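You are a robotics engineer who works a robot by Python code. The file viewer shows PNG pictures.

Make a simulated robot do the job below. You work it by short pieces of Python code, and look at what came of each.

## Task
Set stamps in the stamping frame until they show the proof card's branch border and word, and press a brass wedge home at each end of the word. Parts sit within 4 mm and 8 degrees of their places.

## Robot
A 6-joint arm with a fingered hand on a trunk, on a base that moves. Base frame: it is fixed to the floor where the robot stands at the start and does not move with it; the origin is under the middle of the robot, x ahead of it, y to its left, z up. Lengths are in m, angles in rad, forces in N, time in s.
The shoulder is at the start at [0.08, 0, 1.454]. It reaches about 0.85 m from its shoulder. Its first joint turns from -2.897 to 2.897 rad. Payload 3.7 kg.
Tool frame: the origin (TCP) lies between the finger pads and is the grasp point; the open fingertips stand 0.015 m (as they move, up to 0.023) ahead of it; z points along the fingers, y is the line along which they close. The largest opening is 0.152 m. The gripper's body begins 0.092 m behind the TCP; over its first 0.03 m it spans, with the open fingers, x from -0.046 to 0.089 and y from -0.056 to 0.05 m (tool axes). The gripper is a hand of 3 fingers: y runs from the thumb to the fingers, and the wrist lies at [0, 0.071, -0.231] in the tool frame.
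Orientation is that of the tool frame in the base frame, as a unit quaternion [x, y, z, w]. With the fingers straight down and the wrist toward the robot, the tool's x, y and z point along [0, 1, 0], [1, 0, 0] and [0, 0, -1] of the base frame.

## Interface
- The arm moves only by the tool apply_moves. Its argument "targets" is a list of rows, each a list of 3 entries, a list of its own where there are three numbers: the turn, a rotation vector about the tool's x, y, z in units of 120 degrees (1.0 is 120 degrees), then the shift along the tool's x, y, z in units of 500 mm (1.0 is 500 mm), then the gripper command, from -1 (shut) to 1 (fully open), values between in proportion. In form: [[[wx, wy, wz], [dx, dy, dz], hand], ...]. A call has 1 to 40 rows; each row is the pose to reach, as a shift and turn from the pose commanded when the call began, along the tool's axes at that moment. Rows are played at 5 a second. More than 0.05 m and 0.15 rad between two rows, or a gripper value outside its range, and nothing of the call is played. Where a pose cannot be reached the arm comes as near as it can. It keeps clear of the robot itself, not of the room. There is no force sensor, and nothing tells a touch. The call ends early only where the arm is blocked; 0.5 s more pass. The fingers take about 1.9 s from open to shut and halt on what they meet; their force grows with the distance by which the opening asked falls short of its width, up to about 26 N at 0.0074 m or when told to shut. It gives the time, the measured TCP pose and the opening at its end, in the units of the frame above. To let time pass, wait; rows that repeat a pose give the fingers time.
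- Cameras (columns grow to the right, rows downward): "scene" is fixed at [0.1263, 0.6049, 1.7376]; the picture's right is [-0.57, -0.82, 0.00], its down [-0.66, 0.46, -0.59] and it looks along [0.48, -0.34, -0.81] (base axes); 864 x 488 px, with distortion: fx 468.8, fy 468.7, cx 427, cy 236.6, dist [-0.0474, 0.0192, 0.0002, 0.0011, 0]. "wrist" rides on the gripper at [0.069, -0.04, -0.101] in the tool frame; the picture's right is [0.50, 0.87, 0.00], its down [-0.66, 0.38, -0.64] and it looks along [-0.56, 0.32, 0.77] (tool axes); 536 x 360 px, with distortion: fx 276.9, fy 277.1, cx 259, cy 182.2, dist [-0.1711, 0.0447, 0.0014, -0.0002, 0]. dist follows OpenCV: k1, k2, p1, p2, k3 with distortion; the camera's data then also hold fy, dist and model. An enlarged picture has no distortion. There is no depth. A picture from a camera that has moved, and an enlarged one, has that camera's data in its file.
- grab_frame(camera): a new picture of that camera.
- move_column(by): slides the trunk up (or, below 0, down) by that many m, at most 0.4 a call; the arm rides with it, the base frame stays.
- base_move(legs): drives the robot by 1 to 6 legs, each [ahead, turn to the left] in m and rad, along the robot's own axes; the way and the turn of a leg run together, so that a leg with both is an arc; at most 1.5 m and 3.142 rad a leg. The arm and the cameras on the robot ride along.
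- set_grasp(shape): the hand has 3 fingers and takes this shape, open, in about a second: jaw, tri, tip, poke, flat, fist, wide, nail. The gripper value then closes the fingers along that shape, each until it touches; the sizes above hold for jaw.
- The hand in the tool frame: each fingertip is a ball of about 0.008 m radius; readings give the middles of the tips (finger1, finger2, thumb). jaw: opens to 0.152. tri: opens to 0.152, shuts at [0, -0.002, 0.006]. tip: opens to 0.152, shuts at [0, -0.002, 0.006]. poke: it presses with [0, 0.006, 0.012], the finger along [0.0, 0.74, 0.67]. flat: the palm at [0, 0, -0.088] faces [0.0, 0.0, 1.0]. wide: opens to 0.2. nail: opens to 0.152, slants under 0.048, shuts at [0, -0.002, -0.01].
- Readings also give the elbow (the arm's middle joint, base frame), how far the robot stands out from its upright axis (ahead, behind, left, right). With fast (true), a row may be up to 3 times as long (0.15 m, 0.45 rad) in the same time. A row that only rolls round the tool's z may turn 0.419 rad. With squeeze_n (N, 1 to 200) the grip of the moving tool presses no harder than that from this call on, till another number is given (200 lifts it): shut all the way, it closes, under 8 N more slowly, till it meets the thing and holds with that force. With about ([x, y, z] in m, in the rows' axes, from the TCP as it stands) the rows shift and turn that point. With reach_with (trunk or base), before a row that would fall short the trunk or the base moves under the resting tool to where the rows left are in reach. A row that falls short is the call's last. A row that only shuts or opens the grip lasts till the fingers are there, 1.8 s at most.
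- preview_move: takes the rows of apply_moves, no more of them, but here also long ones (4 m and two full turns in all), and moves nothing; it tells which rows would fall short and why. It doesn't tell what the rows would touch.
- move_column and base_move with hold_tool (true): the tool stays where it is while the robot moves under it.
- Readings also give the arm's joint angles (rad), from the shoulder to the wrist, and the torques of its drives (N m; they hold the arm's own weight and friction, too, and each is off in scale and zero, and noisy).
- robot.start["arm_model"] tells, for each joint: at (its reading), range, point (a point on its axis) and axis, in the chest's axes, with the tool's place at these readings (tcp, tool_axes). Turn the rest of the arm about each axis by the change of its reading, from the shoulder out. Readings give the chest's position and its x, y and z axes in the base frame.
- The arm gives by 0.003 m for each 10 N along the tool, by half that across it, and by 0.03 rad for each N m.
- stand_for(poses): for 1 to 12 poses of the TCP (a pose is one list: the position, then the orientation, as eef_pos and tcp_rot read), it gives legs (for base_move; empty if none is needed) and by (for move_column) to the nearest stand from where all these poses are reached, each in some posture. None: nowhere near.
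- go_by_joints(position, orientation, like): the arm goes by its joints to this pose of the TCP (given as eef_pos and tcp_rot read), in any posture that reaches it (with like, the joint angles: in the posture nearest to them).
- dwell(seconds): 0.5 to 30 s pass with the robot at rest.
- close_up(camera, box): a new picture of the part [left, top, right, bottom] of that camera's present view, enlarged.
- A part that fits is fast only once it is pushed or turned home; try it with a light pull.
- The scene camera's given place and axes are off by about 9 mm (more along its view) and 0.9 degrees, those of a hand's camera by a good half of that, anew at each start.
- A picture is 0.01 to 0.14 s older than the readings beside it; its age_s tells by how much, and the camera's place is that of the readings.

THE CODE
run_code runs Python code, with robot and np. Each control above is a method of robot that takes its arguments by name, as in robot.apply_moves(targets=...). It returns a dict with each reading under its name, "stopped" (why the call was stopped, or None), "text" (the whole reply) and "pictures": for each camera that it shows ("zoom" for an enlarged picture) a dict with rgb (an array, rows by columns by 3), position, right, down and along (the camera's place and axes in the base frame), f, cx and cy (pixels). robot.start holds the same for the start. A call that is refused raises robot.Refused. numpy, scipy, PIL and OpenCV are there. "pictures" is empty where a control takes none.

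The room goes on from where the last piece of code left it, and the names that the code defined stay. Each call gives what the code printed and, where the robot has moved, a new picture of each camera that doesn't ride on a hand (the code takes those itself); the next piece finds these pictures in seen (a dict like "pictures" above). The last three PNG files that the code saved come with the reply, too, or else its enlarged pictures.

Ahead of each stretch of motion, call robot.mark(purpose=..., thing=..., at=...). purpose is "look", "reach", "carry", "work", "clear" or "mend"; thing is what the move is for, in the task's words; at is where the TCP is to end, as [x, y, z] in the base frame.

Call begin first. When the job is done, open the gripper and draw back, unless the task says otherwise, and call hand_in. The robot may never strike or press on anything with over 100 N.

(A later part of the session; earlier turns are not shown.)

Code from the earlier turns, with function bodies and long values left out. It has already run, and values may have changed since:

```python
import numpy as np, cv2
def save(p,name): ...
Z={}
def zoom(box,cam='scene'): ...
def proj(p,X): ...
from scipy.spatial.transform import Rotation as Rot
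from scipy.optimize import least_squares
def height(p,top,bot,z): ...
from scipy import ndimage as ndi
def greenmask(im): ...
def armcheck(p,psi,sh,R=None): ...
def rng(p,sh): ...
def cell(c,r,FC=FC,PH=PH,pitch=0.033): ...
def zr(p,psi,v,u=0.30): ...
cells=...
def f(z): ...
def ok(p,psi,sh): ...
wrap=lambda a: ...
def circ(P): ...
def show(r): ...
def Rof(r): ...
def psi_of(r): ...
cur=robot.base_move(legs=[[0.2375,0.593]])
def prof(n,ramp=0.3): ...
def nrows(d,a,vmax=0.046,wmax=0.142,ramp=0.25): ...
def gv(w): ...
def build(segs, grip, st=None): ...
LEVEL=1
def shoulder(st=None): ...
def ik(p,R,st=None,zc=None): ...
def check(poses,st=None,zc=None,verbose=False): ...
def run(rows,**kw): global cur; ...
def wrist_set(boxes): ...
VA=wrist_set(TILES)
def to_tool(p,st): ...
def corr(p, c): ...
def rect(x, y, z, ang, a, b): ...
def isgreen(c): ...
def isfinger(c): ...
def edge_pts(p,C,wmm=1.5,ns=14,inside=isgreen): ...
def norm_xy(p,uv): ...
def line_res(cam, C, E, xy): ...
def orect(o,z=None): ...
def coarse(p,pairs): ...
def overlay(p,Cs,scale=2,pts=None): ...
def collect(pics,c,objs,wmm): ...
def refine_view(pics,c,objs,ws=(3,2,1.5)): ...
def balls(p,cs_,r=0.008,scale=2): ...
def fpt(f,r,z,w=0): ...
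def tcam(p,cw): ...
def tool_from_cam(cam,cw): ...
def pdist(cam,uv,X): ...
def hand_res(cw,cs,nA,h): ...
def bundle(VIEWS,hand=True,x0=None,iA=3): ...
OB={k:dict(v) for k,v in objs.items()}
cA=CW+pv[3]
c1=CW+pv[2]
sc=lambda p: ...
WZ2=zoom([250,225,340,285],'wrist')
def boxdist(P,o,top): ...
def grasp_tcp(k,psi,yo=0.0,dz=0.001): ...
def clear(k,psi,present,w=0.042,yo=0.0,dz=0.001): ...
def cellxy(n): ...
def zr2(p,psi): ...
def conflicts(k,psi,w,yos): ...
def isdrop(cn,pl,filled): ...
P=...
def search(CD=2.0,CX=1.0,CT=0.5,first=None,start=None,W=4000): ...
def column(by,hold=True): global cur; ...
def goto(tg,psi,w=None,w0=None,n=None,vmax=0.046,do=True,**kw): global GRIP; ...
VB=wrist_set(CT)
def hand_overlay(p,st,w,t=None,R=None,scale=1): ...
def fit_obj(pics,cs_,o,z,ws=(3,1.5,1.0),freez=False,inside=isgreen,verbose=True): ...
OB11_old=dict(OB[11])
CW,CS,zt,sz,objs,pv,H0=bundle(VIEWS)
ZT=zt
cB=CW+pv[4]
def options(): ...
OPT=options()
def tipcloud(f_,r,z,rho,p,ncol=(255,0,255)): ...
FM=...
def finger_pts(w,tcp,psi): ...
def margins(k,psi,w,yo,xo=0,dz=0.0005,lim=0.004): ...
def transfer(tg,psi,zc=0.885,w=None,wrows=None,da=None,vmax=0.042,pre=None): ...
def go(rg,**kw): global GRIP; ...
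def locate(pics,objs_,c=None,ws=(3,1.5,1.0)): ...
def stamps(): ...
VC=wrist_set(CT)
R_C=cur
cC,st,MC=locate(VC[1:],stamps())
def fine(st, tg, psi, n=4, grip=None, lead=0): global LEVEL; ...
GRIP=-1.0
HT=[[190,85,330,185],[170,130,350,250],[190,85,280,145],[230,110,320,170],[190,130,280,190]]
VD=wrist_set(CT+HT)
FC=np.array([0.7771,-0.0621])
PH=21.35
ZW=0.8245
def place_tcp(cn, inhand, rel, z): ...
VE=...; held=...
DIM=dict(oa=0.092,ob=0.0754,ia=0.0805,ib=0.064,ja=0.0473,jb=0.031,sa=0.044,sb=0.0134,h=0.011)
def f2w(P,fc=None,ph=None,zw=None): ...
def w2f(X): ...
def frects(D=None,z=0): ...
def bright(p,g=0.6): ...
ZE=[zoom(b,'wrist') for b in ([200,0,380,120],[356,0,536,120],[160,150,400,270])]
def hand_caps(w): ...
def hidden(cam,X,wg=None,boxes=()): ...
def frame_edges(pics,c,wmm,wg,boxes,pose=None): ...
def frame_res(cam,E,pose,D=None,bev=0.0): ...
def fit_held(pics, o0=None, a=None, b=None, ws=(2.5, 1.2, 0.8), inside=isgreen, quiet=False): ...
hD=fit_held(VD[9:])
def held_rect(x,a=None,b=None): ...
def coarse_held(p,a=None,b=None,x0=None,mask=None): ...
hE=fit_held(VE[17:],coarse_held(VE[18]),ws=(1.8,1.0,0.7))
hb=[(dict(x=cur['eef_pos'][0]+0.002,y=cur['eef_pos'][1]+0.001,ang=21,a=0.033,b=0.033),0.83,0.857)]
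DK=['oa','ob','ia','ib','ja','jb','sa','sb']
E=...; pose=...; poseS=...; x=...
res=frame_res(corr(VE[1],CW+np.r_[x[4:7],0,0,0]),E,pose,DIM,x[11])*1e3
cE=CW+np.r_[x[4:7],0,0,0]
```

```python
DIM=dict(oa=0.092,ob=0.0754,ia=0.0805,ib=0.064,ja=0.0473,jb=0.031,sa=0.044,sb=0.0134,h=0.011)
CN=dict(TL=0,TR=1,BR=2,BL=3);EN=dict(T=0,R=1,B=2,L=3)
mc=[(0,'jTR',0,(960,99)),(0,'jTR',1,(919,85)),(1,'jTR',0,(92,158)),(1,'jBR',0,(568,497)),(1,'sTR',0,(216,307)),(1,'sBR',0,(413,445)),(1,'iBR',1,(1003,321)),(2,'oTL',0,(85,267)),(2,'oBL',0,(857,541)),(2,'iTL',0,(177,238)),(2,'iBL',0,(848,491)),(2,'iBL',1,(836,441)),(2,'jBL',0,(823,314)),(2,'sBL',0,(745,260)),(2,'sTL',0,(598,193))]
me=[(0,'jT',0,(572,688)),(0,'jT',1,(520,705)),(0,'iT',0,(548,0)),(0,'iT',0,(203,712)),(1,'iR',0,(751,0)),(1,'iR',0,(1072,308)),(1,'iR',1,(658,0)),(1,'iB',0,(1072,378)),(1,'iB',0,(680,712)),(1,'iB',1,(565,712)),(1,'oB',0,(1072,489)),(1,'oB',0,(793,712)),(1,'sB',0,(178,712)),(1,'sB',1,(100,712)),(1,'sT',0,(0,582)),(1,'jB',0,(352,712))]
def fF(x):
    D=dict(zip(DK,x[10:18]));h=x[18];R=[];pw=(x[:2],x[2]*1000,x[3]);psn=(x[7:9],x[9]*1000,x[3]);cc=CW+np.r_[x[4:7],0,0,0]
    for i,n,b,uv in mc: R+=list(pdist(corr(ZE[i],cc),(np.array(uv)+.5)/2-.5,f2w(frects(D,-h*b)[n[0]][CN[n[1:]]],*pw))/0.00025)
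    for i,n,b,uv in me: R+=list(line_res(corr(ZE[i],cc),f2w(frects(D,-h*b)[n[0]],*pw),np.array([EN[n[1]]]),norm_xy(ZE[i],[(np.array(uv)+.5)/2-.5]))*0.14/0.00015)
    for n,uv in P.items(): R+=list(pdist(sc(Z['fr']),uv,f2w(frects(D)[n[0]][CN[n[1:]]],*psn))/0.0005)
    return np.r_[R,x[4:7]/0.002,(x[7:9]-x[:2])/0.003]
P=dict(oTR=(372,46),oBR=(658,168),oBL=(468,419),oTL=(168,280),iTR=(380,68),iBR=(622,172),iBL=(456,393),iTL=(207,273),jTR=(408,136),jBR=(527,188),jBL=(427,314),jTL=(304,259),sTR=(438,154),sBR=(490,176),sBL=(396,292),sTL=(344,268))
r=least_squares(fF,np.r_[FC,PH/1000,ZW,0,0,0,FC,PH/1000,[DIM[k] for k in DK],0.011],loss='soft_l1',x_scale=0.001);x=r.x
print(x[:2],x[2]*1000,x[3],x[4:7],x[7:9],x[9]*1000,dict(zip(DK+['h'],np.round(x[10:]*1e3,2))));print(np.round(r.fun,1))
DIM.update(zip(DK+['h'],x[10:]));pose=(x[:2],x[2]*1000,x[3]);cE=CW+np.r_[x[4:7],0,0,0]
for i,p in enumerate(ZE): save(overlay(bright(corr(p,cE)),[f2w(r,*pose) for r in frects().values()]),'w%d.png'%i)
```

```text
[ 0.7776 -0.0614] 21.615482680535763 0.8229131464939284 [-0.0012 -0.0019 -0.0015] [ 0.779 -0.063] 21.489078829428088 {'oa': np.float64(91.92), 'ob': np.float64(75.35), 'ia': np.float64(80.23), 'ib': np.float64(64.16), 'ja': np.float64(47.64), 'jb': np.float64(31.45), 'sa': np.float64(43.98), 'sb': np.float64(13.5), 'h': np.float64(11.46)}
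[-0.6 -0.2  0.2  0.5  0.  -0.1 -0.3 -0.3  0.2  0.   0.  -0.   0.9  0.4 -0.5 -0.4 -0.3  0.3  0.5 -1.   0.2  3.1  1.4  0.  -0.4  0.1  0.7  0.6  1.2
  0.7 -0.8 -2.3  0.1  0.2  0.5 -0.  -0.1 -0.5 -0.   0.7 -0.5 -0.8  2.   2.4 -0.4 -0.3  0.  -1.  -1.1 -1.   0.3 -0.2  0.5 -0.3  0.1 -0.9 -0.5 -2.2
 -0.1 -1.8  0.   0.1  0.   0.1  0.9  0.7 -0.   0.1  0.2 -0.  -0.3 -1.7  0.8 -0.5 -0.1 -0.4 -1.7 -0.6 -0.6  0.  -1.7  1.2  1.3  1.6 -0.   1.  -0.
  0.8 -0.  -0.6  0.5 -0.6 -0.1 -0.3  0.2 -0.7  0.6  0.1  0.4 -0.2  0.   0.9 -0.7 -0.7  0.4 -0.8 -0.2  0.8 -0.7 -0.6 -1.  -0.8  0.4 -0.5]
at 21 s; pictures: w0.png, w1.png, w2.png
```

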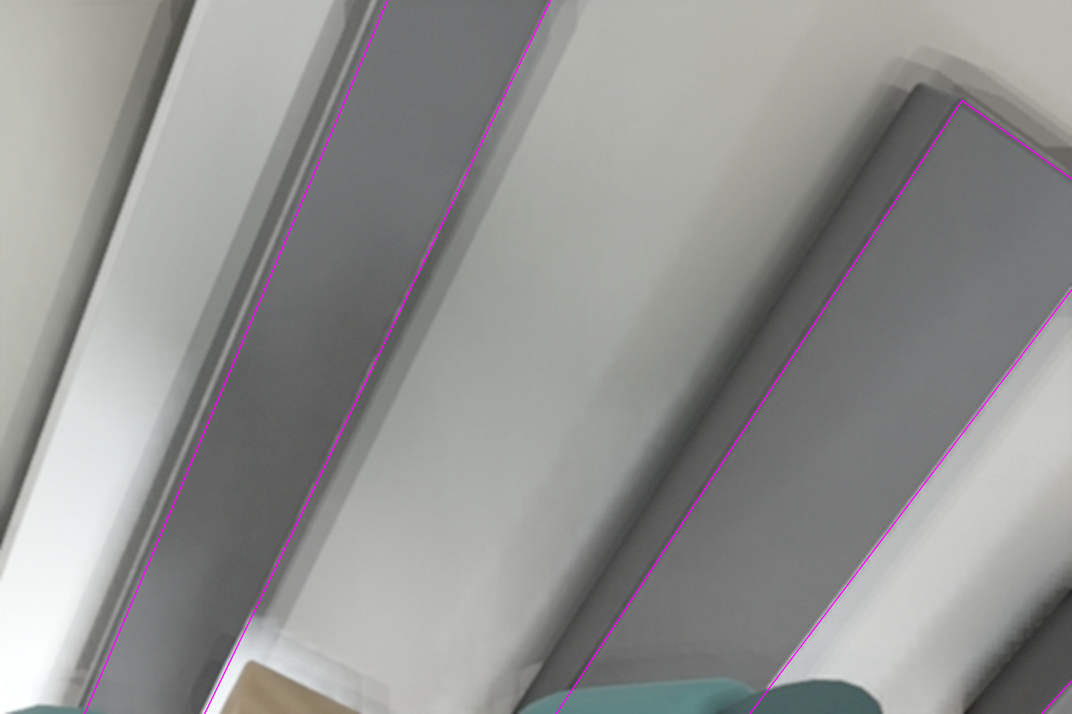

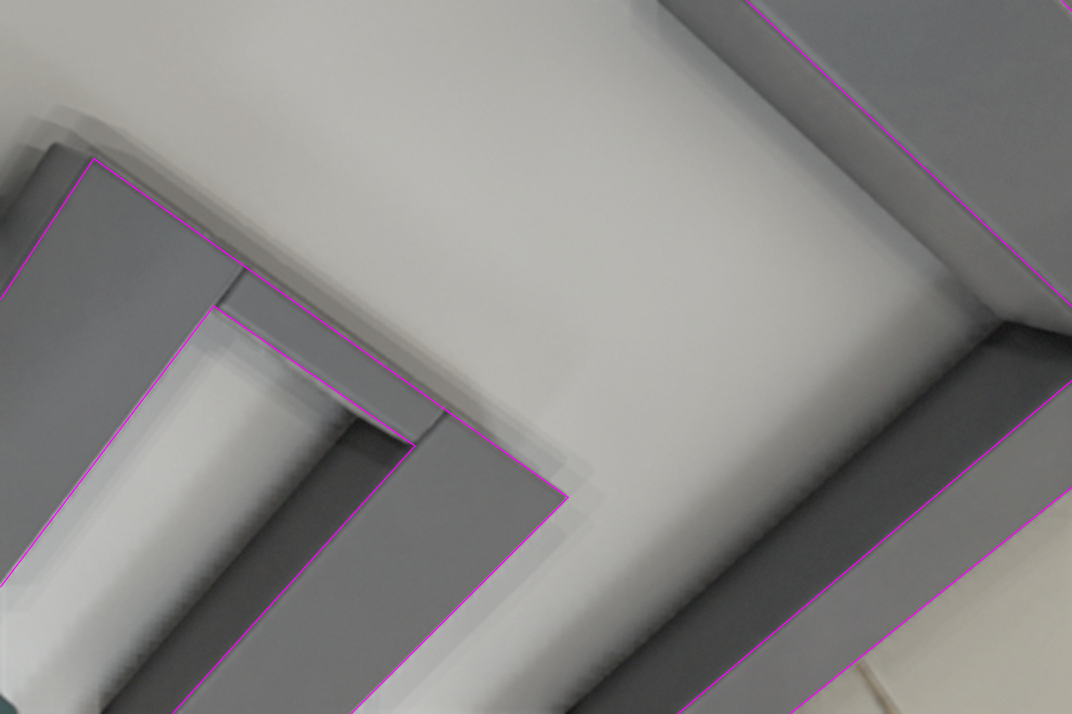

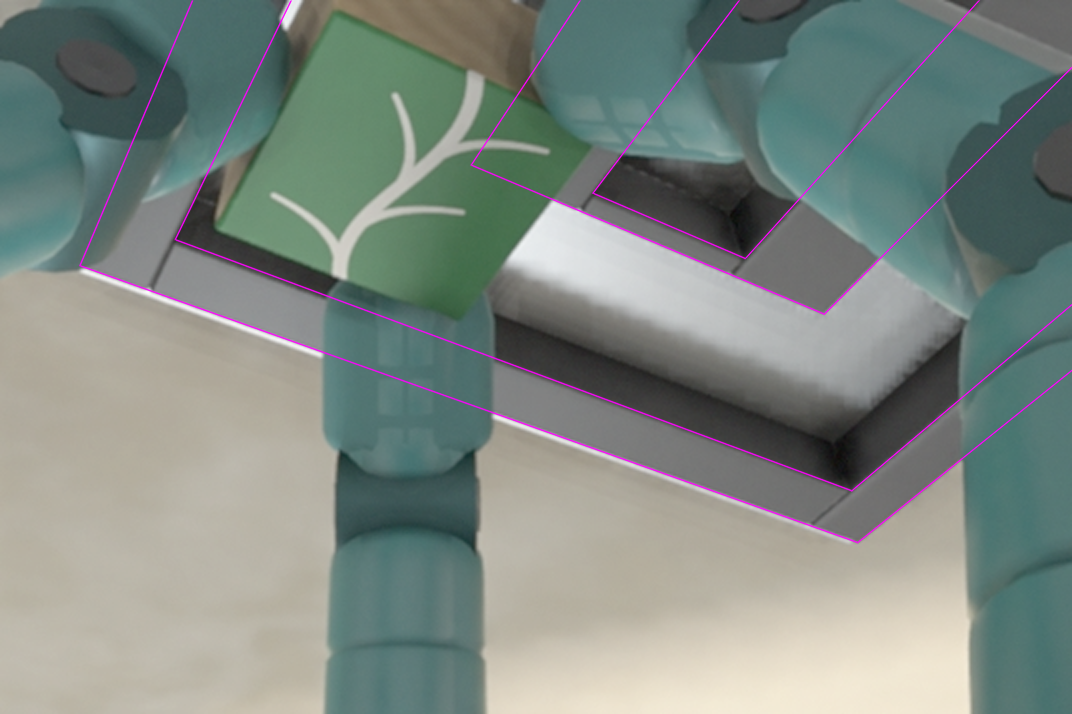

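```python
FC=pose[0].copy();PH=pose[1];ZW=pose[2]
OBall=dict(OB);OBall[17]=held
def sizefit(pics,c,objs_):
    M=collect(pics,c,objs_,1.0);ks=list(M)
    def f(x):
        return np.r_[np.concatenate([line_res(corr(pics[0],x[:6]),orect(dict(objs_[k],a=objs_[k]['a']+x[6],b=objs_[k]['b']+x[6],x=objs_[k]['x']+x[7+3*i],y=objs_[k]['y']+x[8+3*i],ang=objs_[k]['ang']+x[9+3*i]*1000)),*M[k]) for i,k in enumerate(ks)])/0.0008,(x[:3]-CW[:3])/0.003,(x[3:6]-CW[3:])/0.002,x[7::3]/0.00012,x[8::3]/0.00012,x[9::3]/0.0004]
    r=least_squares(f,np.r_[c,0,np.zeros(3*len(ks))],loss='soft_l1',x_scale=0.001);sd=np.sqrt(np.diag(np.linalg.inv(r.jac.T@r.jac)))
    print('c',r.x[:6],'dsize mm %.3f +- %.3f'%(r.x[6]*1e3,sd[6]*1e3),len(ks))
so={j:v for j,v in OBall.items() if j<20}
sizefit(VA[1:],cA,{j:(OB11_old if j==11 else v) for j,v in so.items() if j!=11});sizefit(VB[1:],cB,so);sizefit(VC[1:],cC,so)
sizefit([Z[n] for n in ('w1c','w1d','w1a','f2')],c1,{j:v for j,v in so.items() if j!=11})
x=fit_held(VC[1:],np.r_[Rof(R_C).T@(np.array([held['x'],held['y'],ZT])-[0.5084,0.5863,0.8575]),0,0,0],ws=(1.5,1,0.7))
p=tcam(VE[18],CW);E=edge_pts(p,held_rect(hE),1.0,ns=20)
save(overlay(bright(p),[held_rect(hE),held_rect(hE+np.r_[cv2.Rodrigues(hE[3:])[0][:,2]*0.02,0,0,0])],2,E[:,1:]),'w.png')
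p=tcam(VE[17],CW);save(overlay(bright(p),[held_rect(hE),held_rect(hE+np.r_[cv2.Rodrigues(hE[3:])[0][:,2]*0.02,0,0,0])],2),'w2.png')
```

```text
c [ 0.0004 -0.0003  0.0015  0.0032  0.001  -0.0001] dsize mm -0.053 +- 0.021 16
c [ 0.0028 -0.002  -0.0033  0.0034  0.0026  0.0009] dsize mm -0.002 +- 0.023 11
c [0.001  0.0005 0.0039 0.0033 0.0019 0.0003] dsize mm -0.058 +- 0.045 8
c [0.0034 0.0019 0.0021 0.0031 0.0023 0.0018] dsize mm -0.069 +- 0.038 18
held mm [-0.44 -5.44 25.03] tilt/yaw deg [-0.03  0.43 -0.12] edges [47 31 29 48] med mm 0.015
at 21 s; pictures: w.png, w2.png
```

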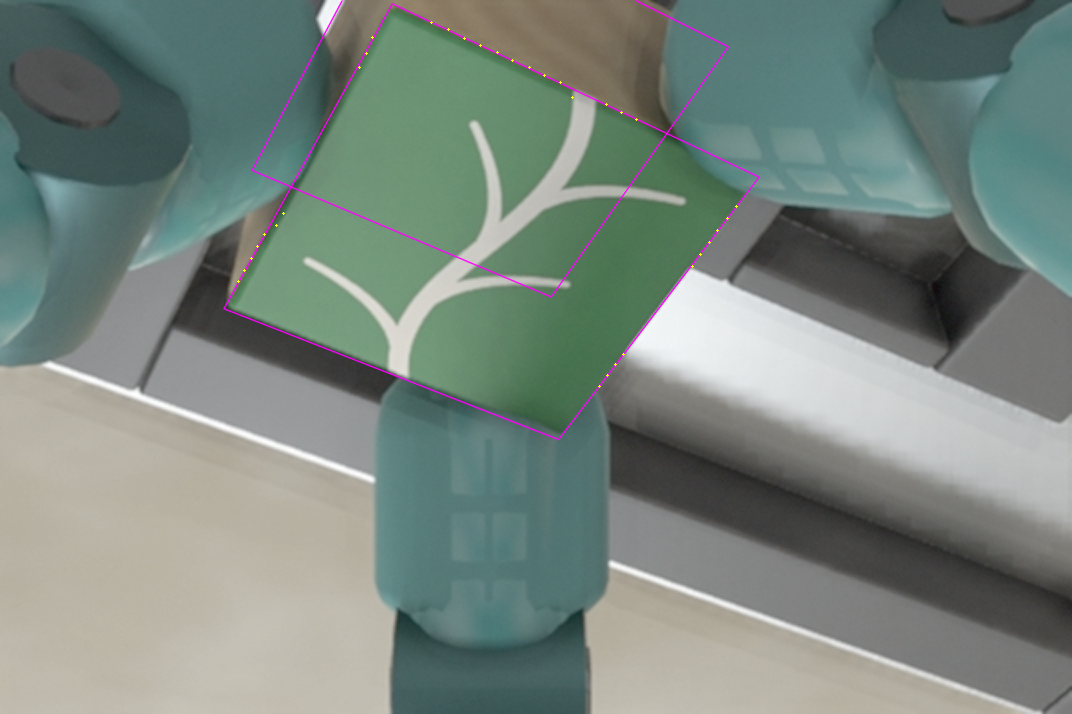

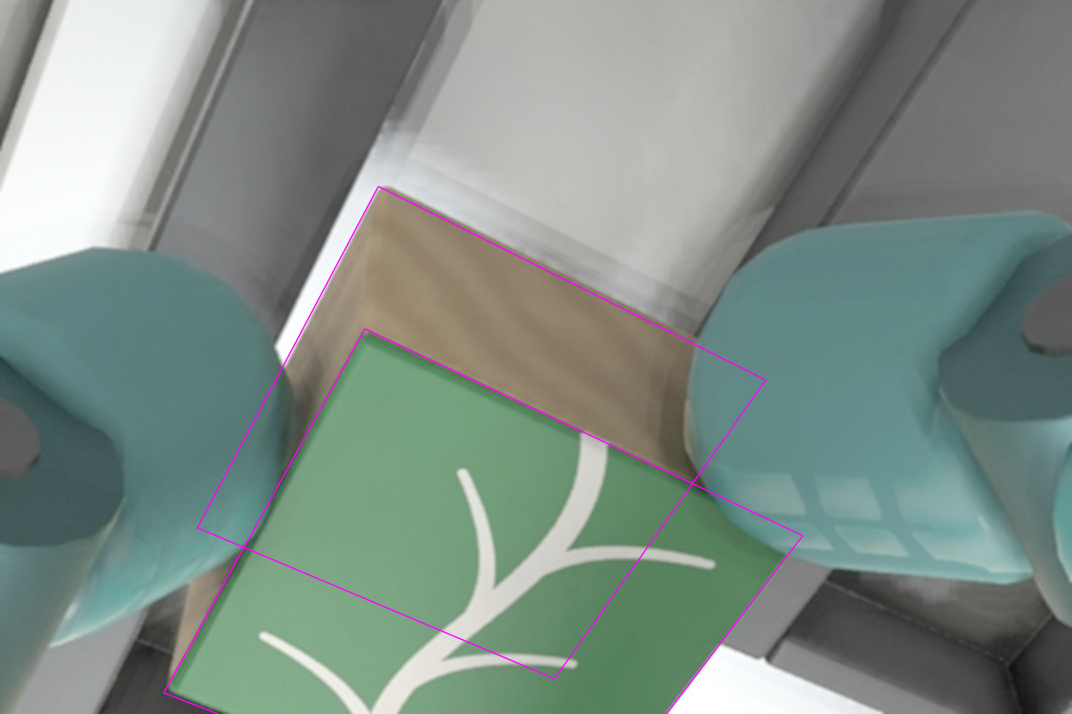

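```python
def edge_pts(p,C,wmm=1.5,ns=14,inside=isgreen,fing=()):
    im=p['rgb'].astype(np.float32);h,w=im.shape[:2];out=[];cen=C.mean(0)
    for e in range(4):
        A,B=C[e],C[(e+1)%4];nrm=(A+B)/2-cen;nrm/=np.linalg.norm(nrm)
        for t in np.linspace(0.08,0.92,ns):
            X=A+(B-A)*t
            if (X-p['position'])@p['along']<0.03: continue
            u0=proj(p,X)
            if not(0<u0[0]<w and 0<u0[1]<h): continue
            u1=proj(p,X+nrm*wmm*1e-3);tg=proj(p,X+(B-A)*0.02)-u0;tg/=np.linalg.norm(tg);n2=np.array([-tg[1],tg[0]]);L=(u1-u0)@n2;n2*=np.sign(L);L=max(abs(L),5)
            s=np.linspace(-L,L,int(4*L)+1);pts=u0+s[:,None]*n2
            if pts.min()<2 or pts[:,0].max()>w-3 or pts[:,1].max()>h-3: continue
            pr=np.mean([cv2.remap(im,(pts[:,0]+k*tg[0]).astype(np.float32)[None],(pts[:,1]+k*tg[1]).astype(np.float32)[None],cv2.INTER_LINEAR)[0] for k in (-1,0,1)],0)
            g=inside(pr.T)
            if not g[:3].all() or g[-3:].any(): continue
            j=np.argmin(g)
            if g[j+2:].any(): continue
            m=7;ci=pr[max(0,j-m-2):max(1,j-m+2)].mean(0);co=pr[min(len(s)-1,j+m-2):j+m+2].mean(0)
            if (isfinger(co) and e not in fing) or np.linalg.norm(co-ci)<12: continue
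            if co.min()>190 and pr[-1].min()>190 and e not in fing and not fing: continue
            a=(pr-ci)@(co-ci)/((co-ci)@(co-ci));lo=max(0,j-m);hi=min(len(s)-1,j+m)
            k=[i for i in range(lo,hi) if a[i]<=0.5<a[i+1]]
            if len(k)!=1: continue
            k=k[0];sv=s[k]+(0.5-a[k])/(a[k+1]-a[k])*(s[1]-s[0]);out.append((e,*(u0+sv*n2)))
    return np.array(out).reshape(-1,3)
def isgreen(c): return (c[1]-c[0]>10)&(c[1]-c[2]>10)&(c[1]>1.28*c[2])&(c[1]>1.22*c[0])
edge_pts.__defaults__=(1.5,14,isgreen,())
SZ=0.0310
def fit_held(pics,o0=None,a=None,b=None,ws=(1.8,1.0,0.8),inside=isgreen,quiet=False,tp=0.02):
    a=a or SZ;b=b or SZ;x=np.array(o0,float);cs_=[tcam(p,CW) for p in pics];Cx=lambda x:held_rect(x,a,b)
    for w in ws:
        obs=[]
        for p in cs_:
            E=edge_pts(p,Cx(x),w,ns=24,inside=inside,fing=(3,))
            if len(E): obs.append((p,E[:,0].astype(int),norm_xy(p,E[:,1:])))
        ee=np.concatenate([o[1] for o in obs]);xy=np.concatenate([o[2] for o in obs]);wt=np.sqrt(np.minimum(1,25/np.maximum(np.bincount(ee,minlength=4),1)))[ee]
        r=least_squares(lambda x:np.r_[wt*line_res(cs_[0],Cx(x),ee,xy)*0.13/0.00006,x[3:5]/tp],x,loss='soft_l1',x_scale=[1e-3]*3+[1e-2]*3);x=r.x
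    if not quiet: print('held mm',np.round(x[:3]*1e3,2),'tilt/yaw deg',np.round(np.degrees(x[3:]),2),'edges',np.bincount(ee,minlength=4),'med mm %.3f'%(np.median(abs(r.fun))*0.06))
    return x
fit_held(VD[9:],hD);hE=fit_held(VE[17:],hE)
def frame_edges(pics,c,wmm,wg,boxes):
    out=[]
    for p in pics:
        cam=corr(p,c);im=cv2.GaussianBlur(p['rgb'].astype(np.float32).mean(2),(0,0),0.7);h,w=im.shape;im=np.log(im+12)
        for n,Rr in frects().items():
            Wc=f2w(Rr)
            for e in range(4):
                A,B=Wc[e],Wc[(e+1)%4];nrm=(A+B)/2-Wc.mean(0);nrm/=np.linalg.norm(nrm)
                if n in 'is': nrm=-nrm
                dd=nrm@(cam['position']-A);faces=dd>0
                if abs(dd)<0.012: continue
                L=np.linalg.norm(B-A)
                for t in np.arange(0.003,L-0.002,0.004)/L:
                    X=A+(B-A)*t
                    if (X-cam['position'])@cam['along']<0.03: continue
                    u0=proj(cam,X)
                    if not(5<u0[0]<w-5 and 5<u0[1]<h-5) or hidden(cam,X,wg,boxes): continue
                    u1=proj(cam,X+nrm*wmm*1e-3);tg=proj(cam,X+(B-A)*0.01)-u0;tg/=np.linalg.norm(tg);n2=np.array([-tg[1],tg[0]]);Lp=(u1-u0)@n2;n2*=np.sign(Lp);Lp=max(abs(Lp),3)
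                    s=np.arange(-Lp-3,Lp+3.01,0.5);pts=u0+s[:,None]*n2
                    if pts.min()<5 or pts[:,0].max()>w-6 or pts[:,1].max()>h-6: continue
                    pr=np.mean([cv2.remap(im,(pts[:,0]+k*tg[0]).astype(np.float32)[None],(pts[:,1]+k*tg[1]).astype(np.float32)[None],cv2.INTER_LINEAR)[0] for k in (-4,-2,0,2,4)],0)
                    sg=-1 if faces else 1;g=np.gradient(pr)*sg;j=6+np.argmax(g[6:-6])
                    if j<7 or j>len(g)-8: continue
                    if (pr[j+5]-pr[j-5])*sg<(0.12 if faces else 0.25): continue
                    dj=0.5*(g[j-1]-g[j+1])/(g[j-1]-2*g[j]+g[j+1]+1e-9);uv=u0+(s[j]+0.5*np.clip(dj,-1,1))*n2
                    out.append(('oijs'.index(n),e,faces,*norm_xy(p,[uv])[0]))
    return np.array(out,float).reshape(-1,5)
PLACED={}
def locate_frame(pics,wg,hx=None,hs=(0.031,0.031),c=None,ws=(2.5,1.2,0.6),detail=False,useplaced=True):
    c=CW.copy() if c is None else c
    for w in ws:
        boxes=[(o,ZW-0.012,o.get('z',ZT)) for o in PLACED.values()]
        if hx is not None:
            t,R=tool_from_cam(corr(pics[0],c),CW);X=t+R@hx[:3];y=-R[:,1];boxes.append((dict(x=X[0],y=X[1],ang=np.degrees(np.arctan2(y[1],y[0])-hx[5]),a=hs[0]+0.002,b=hs[1]+0.002),X[2]-0.021,X[2]))
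        E=frame_edges(pics,c,w,wg,boxes);key=(E[:,0]*4+E[:,1]).astype(int);wt=np.sqrt(np.minimum(1,15/np.maximum(np.bincount(key),1)))[key]
        f=lambda c:np.r_[wt*frame_res(corr(pics[0],c),E,(FC,PH,ZW))/0.0008,(c[:3]-CW[:3])/0.003,(c[3:]-CW[3:])/0.002]
        r=least_squares(f,c,loss='cauchy' if w<2 else 'soft_l1',x_scale=0.001);c=r.x
    res=frame_res(corr(pics[0],c),E,(FC,PH,ZW))*1e3
    print('edges',' '.join('%s%s%s:%d(%.1f)'%('oijs'[k//4],'TRBL'[k%4],'f' if E[key==k,2][0] else '',(key==k).sum(),np.median(res[key==k])) for k in np.unique(key)))
    t,R=tool_from_cam(corr(pics[0],c),CW);st=dict(cur,eef_pos=list(t),tcp_rot=list(Rot.from_matrix(R).as_quat()));sd=np.sqrt(np.diag(np.linalg.inv(r.jac.T@r.jac)))
    print('seen tool',t,'psi %.2f'%psi_of(st),'z axis',R[:,2],'| minus reading',np.round((t-cur['eef_pos'])*1e3,2),'sd',np.round(sd*1e3,2));return c,st
def report(st,hx,hgt=0.020):
    R=Rof(st);t=np.array(st['eef_pos']);Rh=R@cv2.Rodrigues(hx[3:6])[0];top=t+R@hx[:3];bot=top+Rh[:,2]*hgt;y=-Rh[:,1];ang=wrap(np.degrees(np.arctan2(y[1],y[0]))-PH)
    print('held top in frame mm',np.round(w2f(top)*1e3,2),'bottom',np.round(w2f(bot)*1e3,2),'turn %.2f'%ang);return top,bot,ang
t,R=tool_from_cam(corr(VE[1],cE),CW);report(dict(eef_pos=t,tcp_rot=Rot.from_matrix(R).as_quat()),hE)
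for c0_ in (CW.copy(),CW+[0,0,0,0.001,-0.001,0.001]):
    c,st=locate_frame(VE[1:17],0.040,hE,c=c0_);report(st,hE)
```

```text
held mm [ 1.17 -2.9  -1.41] tilt/yaw deg [ 0.51 -0.02 -2.79] edges [54 84 50 35] med mm 0.014
held mm [ 1.1  -0.59 -2.21] tilt/yaw deg [ 0.45 -0.59 -1.14] edges [55 76 39 28] med mm 0.018
held top in frame mm [-31.38  49.04  33.73] bottom [-31.6   49.42  13.73] turn -1.59
edges oB:18(-0.1) oL:40(0.3) iT:5(-1.2) iRf:10(0.1) iBf:22(-0.2) iLf:31(-1.7) jTf:20(0.5) jB:15(0.4) jL:21(0.4) sT:22(-1.4) sBf:27(-0.3) sLf:12(-1.8)
seen tool [ 0.8107 -0.0134  0.8541] psi 18.85 z axis [ 0.0082  0.0051 -1.    ] | minus reading [ 1.28  0.5  -2.06] sd [1.41 1.59 0.71 0.2  0.24 0.17]
held top in frame mm [-31.32  48.94  33.44] bottom [-31.55  49.3   13.45] turn -1.62
edges oB:18(-0.1) oL:40(0.4) iT:7(-0.7) iRf:10(0.1) iBf:22(-0.2) iLf:31(-1.7) jTf:20(0.7) jB:15(0.4) jL:21(0.5) sT:22(-1.4) sBf:27(-0.3) sLf:12(-1.7)
seen tool [ 0.8106 -0.0134  0.8541] psi 18.91 z axis [ 0.0074  0.0052 -1.    ] | minus reading [ 1.19  0.51 -2.13] sd [1.44 1.52 0.72 0.19 0.25 0.16]
held top in frame mm [-31.37  48.87  33.37] bottom [-31.61  49.21  13.37] turn -1.57
at 21 s; pictures: none, as the robot has not moved
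```

```python
def line_res_t(cam,C,E,xy,t):
    dn=np.cross(C[1]-C[0],C[3]-C[0]);dn/=np.linalg.norm(dn)
    if dn@(C[0]-cam['position'])<0: dn=-dn
    mid=(C+np.roll(C,-1,0))/2;faces=((mid-C.mean(0))*(cam['position']-mid)).sum(1)>0
    return np.where(faces[E],line_res(cam,C+dn*t,E,xy),line_res(cam,C,E,xy))
so0={j:(OB11_old if j==11 else v) for j,v in so.items()}
VV=[(Z['t1'],CS,collect([Z[n] for n in ('t1','t2','t3','t4')],CS,{j:v for j,v in so.items() if j!=11},1.5),0.00015),(VA[1],cA,collect(VA[1:],cA,{j:v for j,v in so.items() if j!=11},1.2),0.0005),(VB[1],cB,collect(VB[1:],cB,so,1.0),0.0006),(VC[1],cC,collect(VC[1:],cC,so,1.0),0.0006),(Z['w1a'],c1,collect([Z[n] for n in ('w1c','w1d','w1a','f2')],c1,{j:v for j,v in so.items() if j!=11},1.5),0.0004)]
ks=sorted(so)
def f(x):
    R=[]
    for i,(p,c,M,s) in enumerate(VV):
        cam=corr(p,c+x[3+6*i:9+6*i]);R.append(x[3+6*i:9+6*i]/(0.0015 if i else 0.0002))
        for k,(e,xy) in M.items():
            j=33+3*ks.index(k);o=so[k];ds=x[1]+(x[2] if i in (0,4) else 0)
            R.append(line_res_t(cam,rect(o['x']+x[j],o['y']+x[j+1],ZT,o['ang']+x[j+2]*1000,o['a']+ds,o['b']+ds),e,xy,x[0])/s*np.sqrt(min(1,30/len(e))))
    return np.concatenate(R+[x[33:]/0.002])
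r=least_squares(f,np.zeros(33+3*len(ks)),loss='soft_l1',x_scale=0.001,max_nfev=15);sd=np.sqrt(np.diag(np.linalg.inv(r.jac.T@r.jac)))
print('band, dsize, far extra',r.x[:3]*1e3,sd[:3]*1e3,r.cost);print(r.x[3:33].reshape(5,6)*1e3);print(r.x[33:].reshape(-1,3).mean(0)*1e3)
rb=r.x.copy()
```

```text
band, dsize, far extra [-0.3126  0.1014  0.0377] [0.0268 0.0178 0.018 ] 849.9031303883768
[[ 0.0005 -0.0107  0.027   0.003  -0.0094  0.0055]
 [-0.1012  0.6499 -0.2124 -0.1509 -0.1502 -0.3361]
 [ 0.8317 -0.659  -0.3863  0.0748  0.224  -0.1459]
 [ 0.0464  0.1833  0.1446 -0.0466  0.1044 -0.0317]
 [ 0.0641  0.2188 -0.213   0.1785  0.2586 -0.0885]]
[-0.0507  0.0129  0.0305]
at 21 s; pictures: none, as the robot has not moved
```

```python
def celltarget(cn):
    c,r=cells[cn];return np.array([{-2:-0.06393,2:0.06393}.get(c,c*0.032),{-1.5:-0.0478,1.5:0.0478}.get(r,r*0.032)])
def align(st,hx,target,zb,turn=0,hgt=0.020):
    # TCP pose that puts the held part's bottom centre at target (frame axes), zb above the wall tops
    top,bot,ang=report(st,hx,hgt);da=-((ang-turn+45)%90-45);t=np.array(st['eef_pos']);mid=bot*0.8+top*0.2;mid[2]=bot[2]
    Rz=Rot.from_euler('z',da,degrees=True).as_matrix();return f2w([target[0],target[1],zb])-Rz@(mid-t),psi_of(st)+da
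FT=[[x,y,x+180,y+120] for y in (0,95,190) for x in (0,118,237,356)]
def look_frame(hx,hs=(0.031,0.031),wg=0.040,inside=isgreen,name='w.png',hgt=0.02):
    global VF
    VF=wrist_set(FT+HT);hx=fit_held(VF[13:],hx if hx is not None else coarse_held(VF[14],*hs),*hs,inside=inside)
    c,st=locate_frame(VF[1:13],wg,hx,hs);top,bot,ang=report(st,hx,hgt)
    p=zoom([140,60,380,240],'wrist');q=bright(p,0.7);q['rgb']=overlay(corr(q,c),[f2w(r) for r in frects().values()],1)
    save(overlay(tcam(q,CW),[held_rect(hx,*hs)],2),name);return c,st,hx
tg,ps=align(st,hE,celltarget('T1'),0.0015)
run(fine(st,tg,ps,3))
c,st,hx=look_frame(hE)
```

```text
held top in frame mm [-31.37  48.87  33.37] bottom [-31.61  49.21  13.37] turn -1.57
fine move mm [ -1.43  -0.11 -11.87] deg 1.57
t 22.5 stopped None pos [0.8092, -0.0133, 0.8445] psi 20.20 w 0.034 chest [0.2251, 0.0663, 1.2509] base [0.2234, 0.0668, 0.588]
  tips [[0.0218, 0.0127, 0.0053], [-0.0211, 0.012, 0.0052], [0.0, -0.0238, 0.0062]] q [0.904, 0.609, 0.0, 1.417, 0.417, -1.449, 2.543]
held mm [ 1.05 -0.54 -2.12] tilt/yaw deg [ 0.22 -0.49 -1.13] edges [55 77 39 29] med mm 0.018
edges oB:12(-0.1) oL:19(0.1) iT:13(-0.1) iRf:6(0.3) iBf:16(-0.4) iLf:31(-1.4) jTf:16(0.5) jB:11(0.3) jL:21(0.8) sT:18(-1.6) sBf:19(-0.1) sLf:9(-1.7)
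seen tool [ 0.8099 -0.0127  0.8422] psi 20.01 z axis [ 0.0079  0.0045 -1.    ] | minus reading [ 0.69  0.58 -2.27] sd [1.31 1.5  1.16 0.18 0.27 0.15]
held top in frame mm [-32.31  48.43  21.44] bottom [-32.51  48.69   1.44] turn -0.48
at 23 s; pictures: scene, w.png
```

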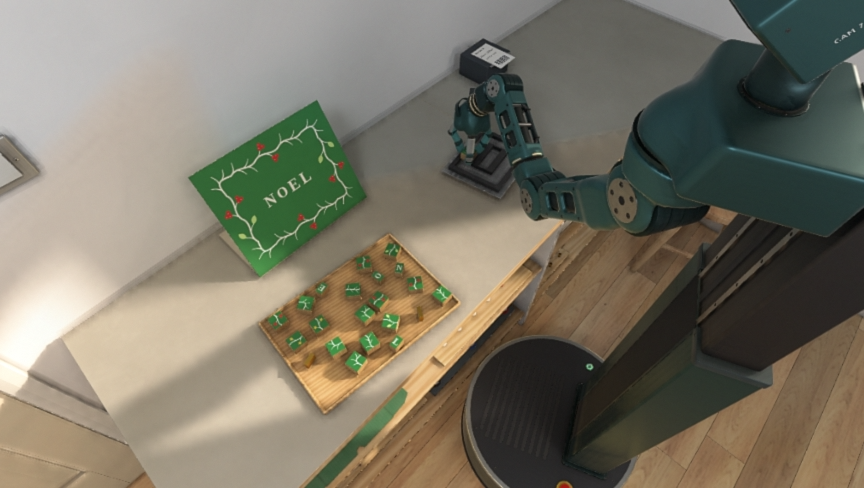

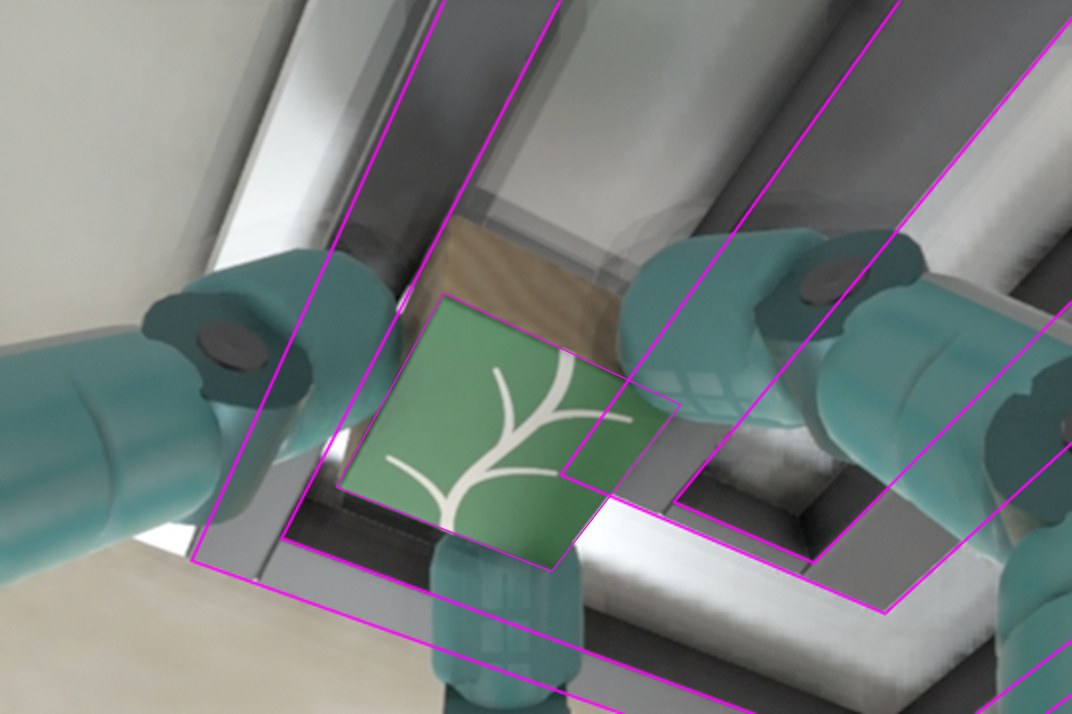

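```python
def insert_rows(st,tg,psi,n=3):
    global LEVEL
    d=np.array(tg)-np.array(st['eef_pos']);da=wrap(psi-psi_of(st));LEVEL=0
    rows,_=build([(0,1,[d[0],d[1],0],da),(1,n,[0,0,d[2]],0)],GRIP,st);LEVEL=1;print('insert mm',np.round(d*1e3,2),'deg %.2f'%da);return rows
tg,ps=align(st,hx,celltarget('T1'),-0.003)
run(insert_rows(st,tg,ps))
c,st,hx=look_frame(hx)
```

```text
held top in frame mm [-32.31  48.43  21.44] bottom [-32.51  48.69   1.44] turn -0.48
insert mm [-0.61 -0.75 -4.44] deg 0.48
t 23.8 stopped None pos [0.8091, -0.0146, 0.8395] psi 20.68 w 0.0338 chest [0.2252, 0.0663, 1.2509] base [0.2234, 0.0668, 0.588]
  tips [[0.0218, 0.0127, 0.0053], [-0.0208, 0.012, 0.0063], [0.0, -0.0238, 0.0062]] q [0.908, 0.606, 0.0, 1.405, 0.426, -1.44, 2.527]
held mm [ 1.36 -0.69 -2.57] tilt/yaw deg [ 0.8   0.16 -0.97] edges [54 75 39 29] med mm 0.016
edges oB:9(-0.0) oL:21(0.2) iT:14(-0.1) iRf:6(0.2) iBf:13(-0.5) iLf:28(-1.5) jTf:15(0.7) jB:9(0.3) jL:26(0.6) sT:20(-1.3) sBf:18(-0.2) sLf:12(-2.1)
seen tool [ 0.8096 -0.0142  0.8381] psi 20.62 z axis [ 0.0101  0.0036 -0.9999] | minus reading [ 0.5   0.4  -1.39] sd [1.13 1.42 1.04 0.16 0.2  0.13]
held top in frame mm [-30.74  47.77  17.78] bottom [-30.68  48.26  -2.22] turn -0.03
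at 24 s; pictures: scene, w.png
```

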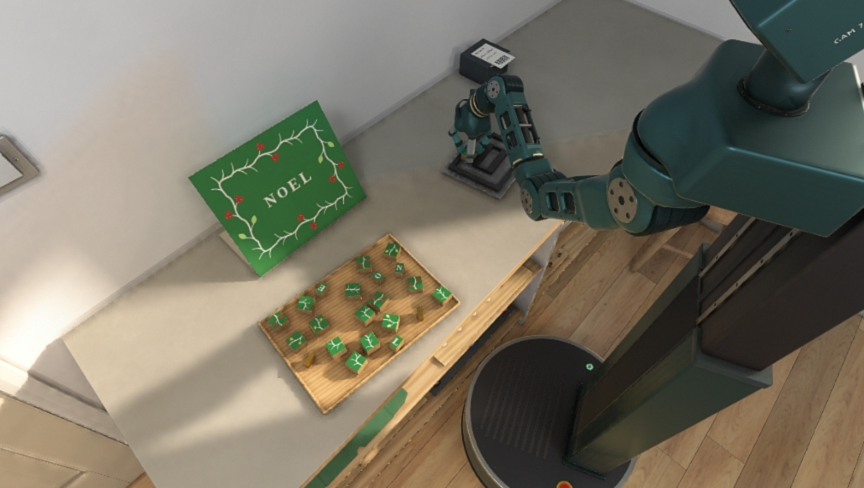

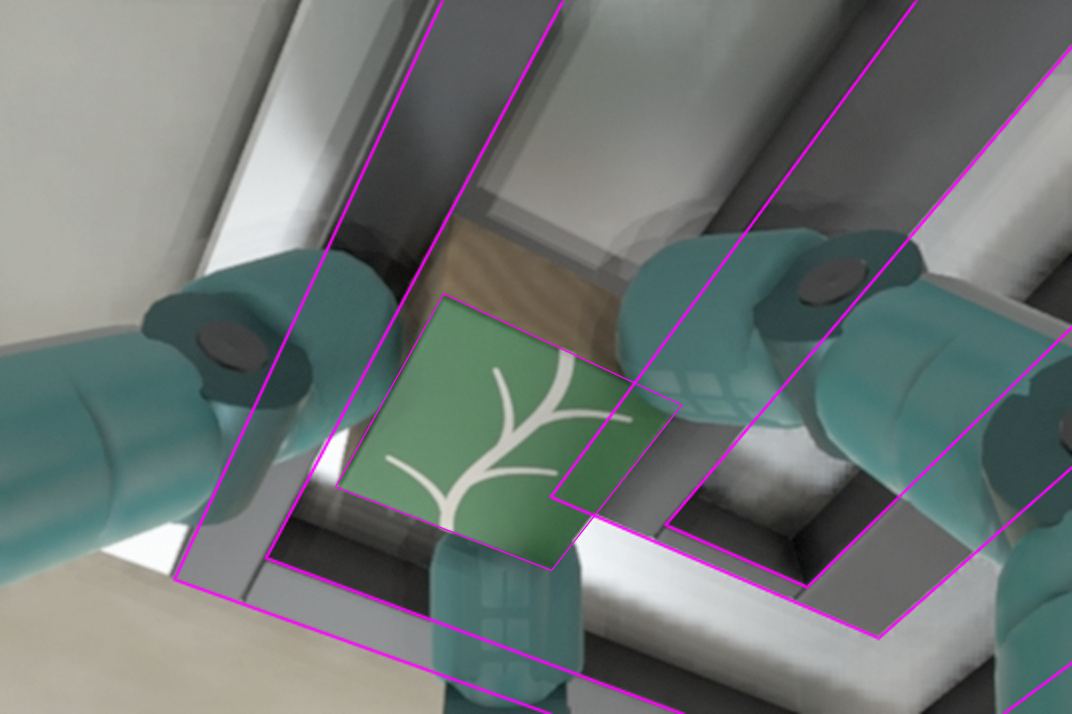

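```python
def fdir(ds,dt,dz=0): return f2w([ds,dt,dz])-f2w([0,0,0])
def release_rows(st,shift,w,up=0.028):
    global LEVEL
    LEVEL=0;r1,_=build([(0,1,shift,0)],GRIP,st);g=gv(w);r2,_=build([(0,1,shift,0),(1,3,[0,0,up],0)],g,st);LEVEL=1
    return r1+r2,g
robot.mark(purpose='clear',thing='twig stamp',at=[0.809,-0.014,0.867])
go(release_rows(st,fdir(-0.0011,0,-0.0005),0.048))
VG=wrist_set(FT+HT);c,st=locate_frame(VG[1:13],0.048,np.array([0,0,0.034,0,0,0]))
X=f2w([-0.032,0.0478,0]);o=fit_obj(VG[1:],[c]*17,dict(x=X[0],y=X[1],ang=PH,a=SZ,b=SZ),ZW+0.0085,ws=(2.5,1.2,0.8),freez=True);print(w2f([o['x'],o['y'],o['z']])*1e3,o['ang']-PH)
save(cv2.resize(bright(zoom([140,30,380,210],'wrist'),0.7)['rgb'],None,fx=2,fy=2,interpolation=cv2.INTER_CUBIC),'w.png')
```

```text
t 26.1 stopped None pos [0.8073, -0.0134, 0.867] psi 20.68 w 0.0487 chest [0.2251, 0.0663, 1.2509] base [0.2234, 0.0668, 0.588]
  tips [[0.0276, 0.0166, 0.0055], [-0.0281, 0.0164, 0.0061], [0.001, -0.0319, 0.007]] q [0.906, 0.63, 0.0, 1.468, 0.422, -1.518, 2.564]
edges oR:5(1.1) oB:22(-0.1) oL:34(0.5) iT:14(-0.2) iRf:13(-0.1) iBf:23(-0.0) iLf:44(-1.2) jTf:23(0.5) jB:20(0.4) jL:19(0.5) sT:17(-1.4) sBf:21(-0.5) sLf:7(-1.7)
seen tool [ 0.8081 -0.013   0.8652] psi 20.72 z axis [ 0.0112  0.0034 -0.9999] | minus reading [ 0.8   0.42 -1.76] sd [1.05 1.25 0.64 0.19 0.22 0.15]
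fit 0.8100 -0.0134 z 0.8351 ang 21.29 edges [60 73 64  0] med mm 0.034
[-32.6978  47.7538  12.1695] -0.32787669740245207
at 26 s; pictures: scene, w.png
```

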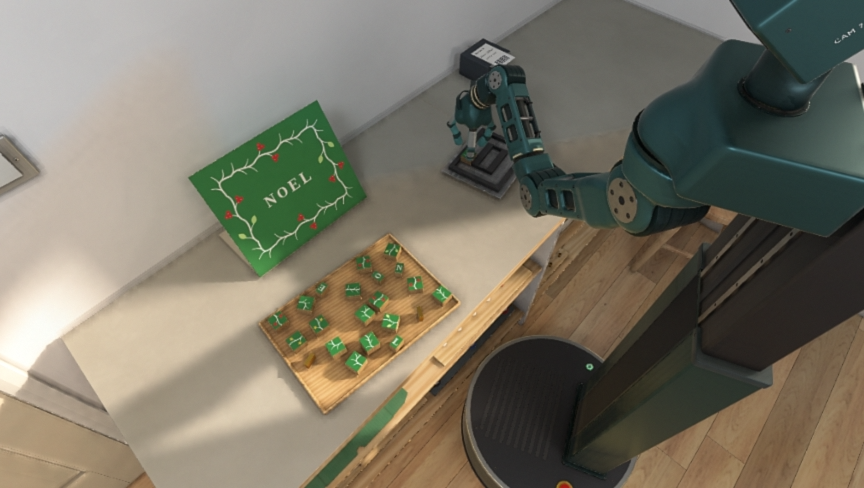

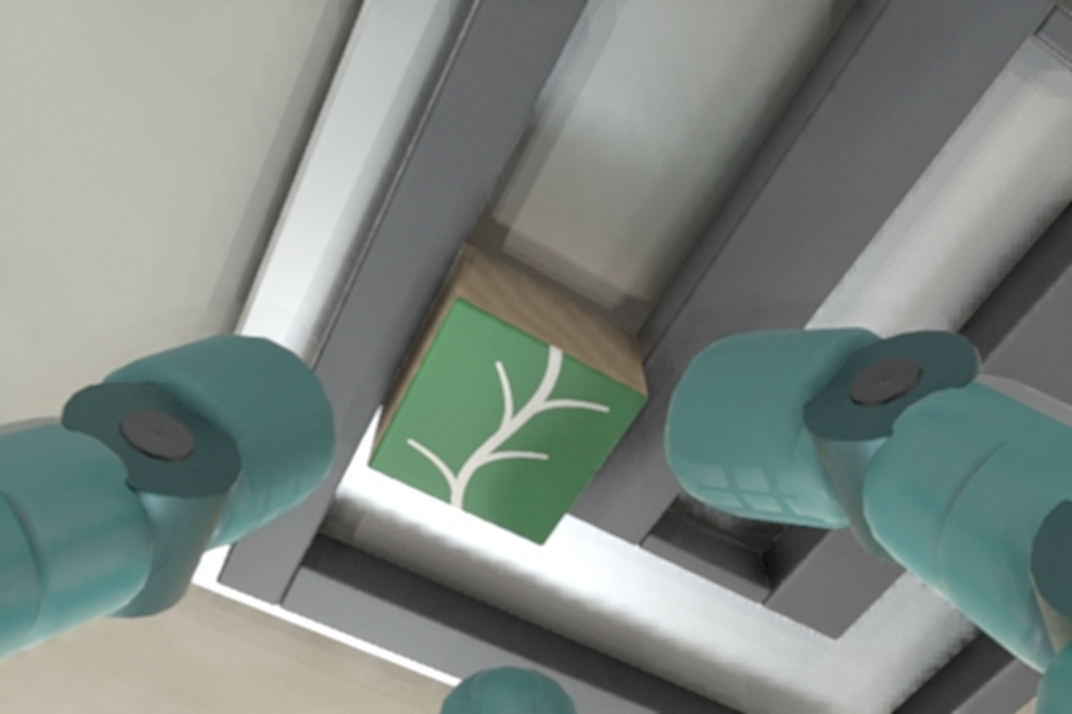

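```python
o['z']=ZW+0.012;PLACED['T1']=o;ZP=ZW+0.012
def conflicts(k,psi,w,yos):
    out=[]
    for yo in (-0.006,-0.004,-0.002):
        c={}
        for f_,P,rho in finger_pts(0.048,grasp_tcp(k,psi,yo,0.003),psi):
            for j in OB:
                if j!=k:
                    d=boxdist(P,OB[j],ZT)-rho
                    if d<0.001: c[j]=min(c.get(j,1),d)
        out.append((yo,c))
    return out
def replan(br,zc,cd=1.0,W=20000,nshow=1):
    global OPT
    OPT=options();B=search(CD=cd,start=(0,(),frozenset(PLACED),frozenset(OB),br,(zc,zc),True),W=W)
    for b in B[:nshow]:
        print(b[0]);[print('  ',s) for s in b[1]]
replan(1,1.25,1.2)
# the foot of a stamp, seen low from the wrist earlier
save(cv2.resize(WZ2['rgb'][190:357,280:536],None,fx=4,fy=4,interpolation=cv2.INTER_CUBIC),'w.png')
```

```text
Traceback (most recent call last):
  File "code55", line 19, in <module>
    replan(1,1.25,1.2)
    ~~~~~~^^^^^^^^^^^^
  File "code55", line 16, in replan
    OPT=options();B=search(CD=cd,start=(0,(),frozenset(PLACED),frozenset(OB),br,(zc,zc),True),W=W)
                    ~~~~~~^^^^^^^^^^^^^^^^^^^^^^^^^^^^^^^^^^^^^^^^^^^^^^^^^^^^^^^^^^^^^^^^^^^^^^^^
  File "code31", line 29, in search
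    if key not in nx or nx[key][0]>c2: nx[key]=(c2,seq+((cn,k,int(pk),pl,bk,bp,dr,round(float(pen),1),f(z),f(zp)),),key[0],key[1],bp,z2,True)
                                                                                                      ~^^^
  File "code51", line 13, in f
    cam=corr(p,c+x[3+6*i:9+6*i]);R.append(x[3+6*i:9+6*i]/(0.0015 if i else 0.0002))
               ~^~~~~~~~~~~~~~~
ValueError: operands could not be broadcast together with shapes (6,) (0,)
at 26 s; pictures: none, as the robot has not moved
```

```python
def f(z): return '    -    ' if z is None else '%.2f-%.2f'%z
replan(1,1.25,1.2)
save(cv2.resize(WZ2['rgb'][190:357,280:536],None,fx=4,fy=4,interpolation=cv2.INTER_CUBIC),'w.png')
```

```text
24.882478817869405
   ('B1', 16, -179, -90, 1, -1, False, 0.0, '1.42-1.43', '1.17-1.48')
   ('B2', 0, -22, -90, -1, -1, False, 3.0, '1.18-1.46', '1.15-1.47')
   ('L1', 14, -46, -90, -1, -1, False, 1.1, '1.39-1.48', '1.18-1.48')
   ('T2', 10, -70, -90, -1, -1, False, 1.2, '1.42-1.45', '1.10-1.37')
   ('T3', 15, 12, -90, -1, -1, False, 0.0, '1.24-1.48', '1.10-1.34')
   ('TR', 11, 13, -90, -1, -1, False, 0.0, '1.17-1.48', '1.10-1.30')
   ('L2', 12, -24, 0, -1, 1, False, 0.0, '1.28-1.48', '1.12-1.47')
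   ('B3', 5, 62, -90, 1, -1, False, 0.0, '1.12-1.48', '1.11-1.45')
   ('TL', 13, 0, -90, -1, -1, True, 0.0, '1.16-1.43', '1.13-1.41')
   ('R2', 1, -52, 0, -1, 1, True, 3.1, '1.30-1.48', '1.10-1.35')
   ('BR', 18, 111, -90, 1, -1, False, 0.0, '1.17-1.48', '1.10-1.42')
   ('R1', 4, 8, 0, -1, 1, True, 0.0, '1.10-1.22', '1.10-1.38')
   ('BL', 3, 136, 0, 1, 1, True, 4.9, '1.13-1.23', '1.18-1.48')
at 26 s; pictures: w.png
```

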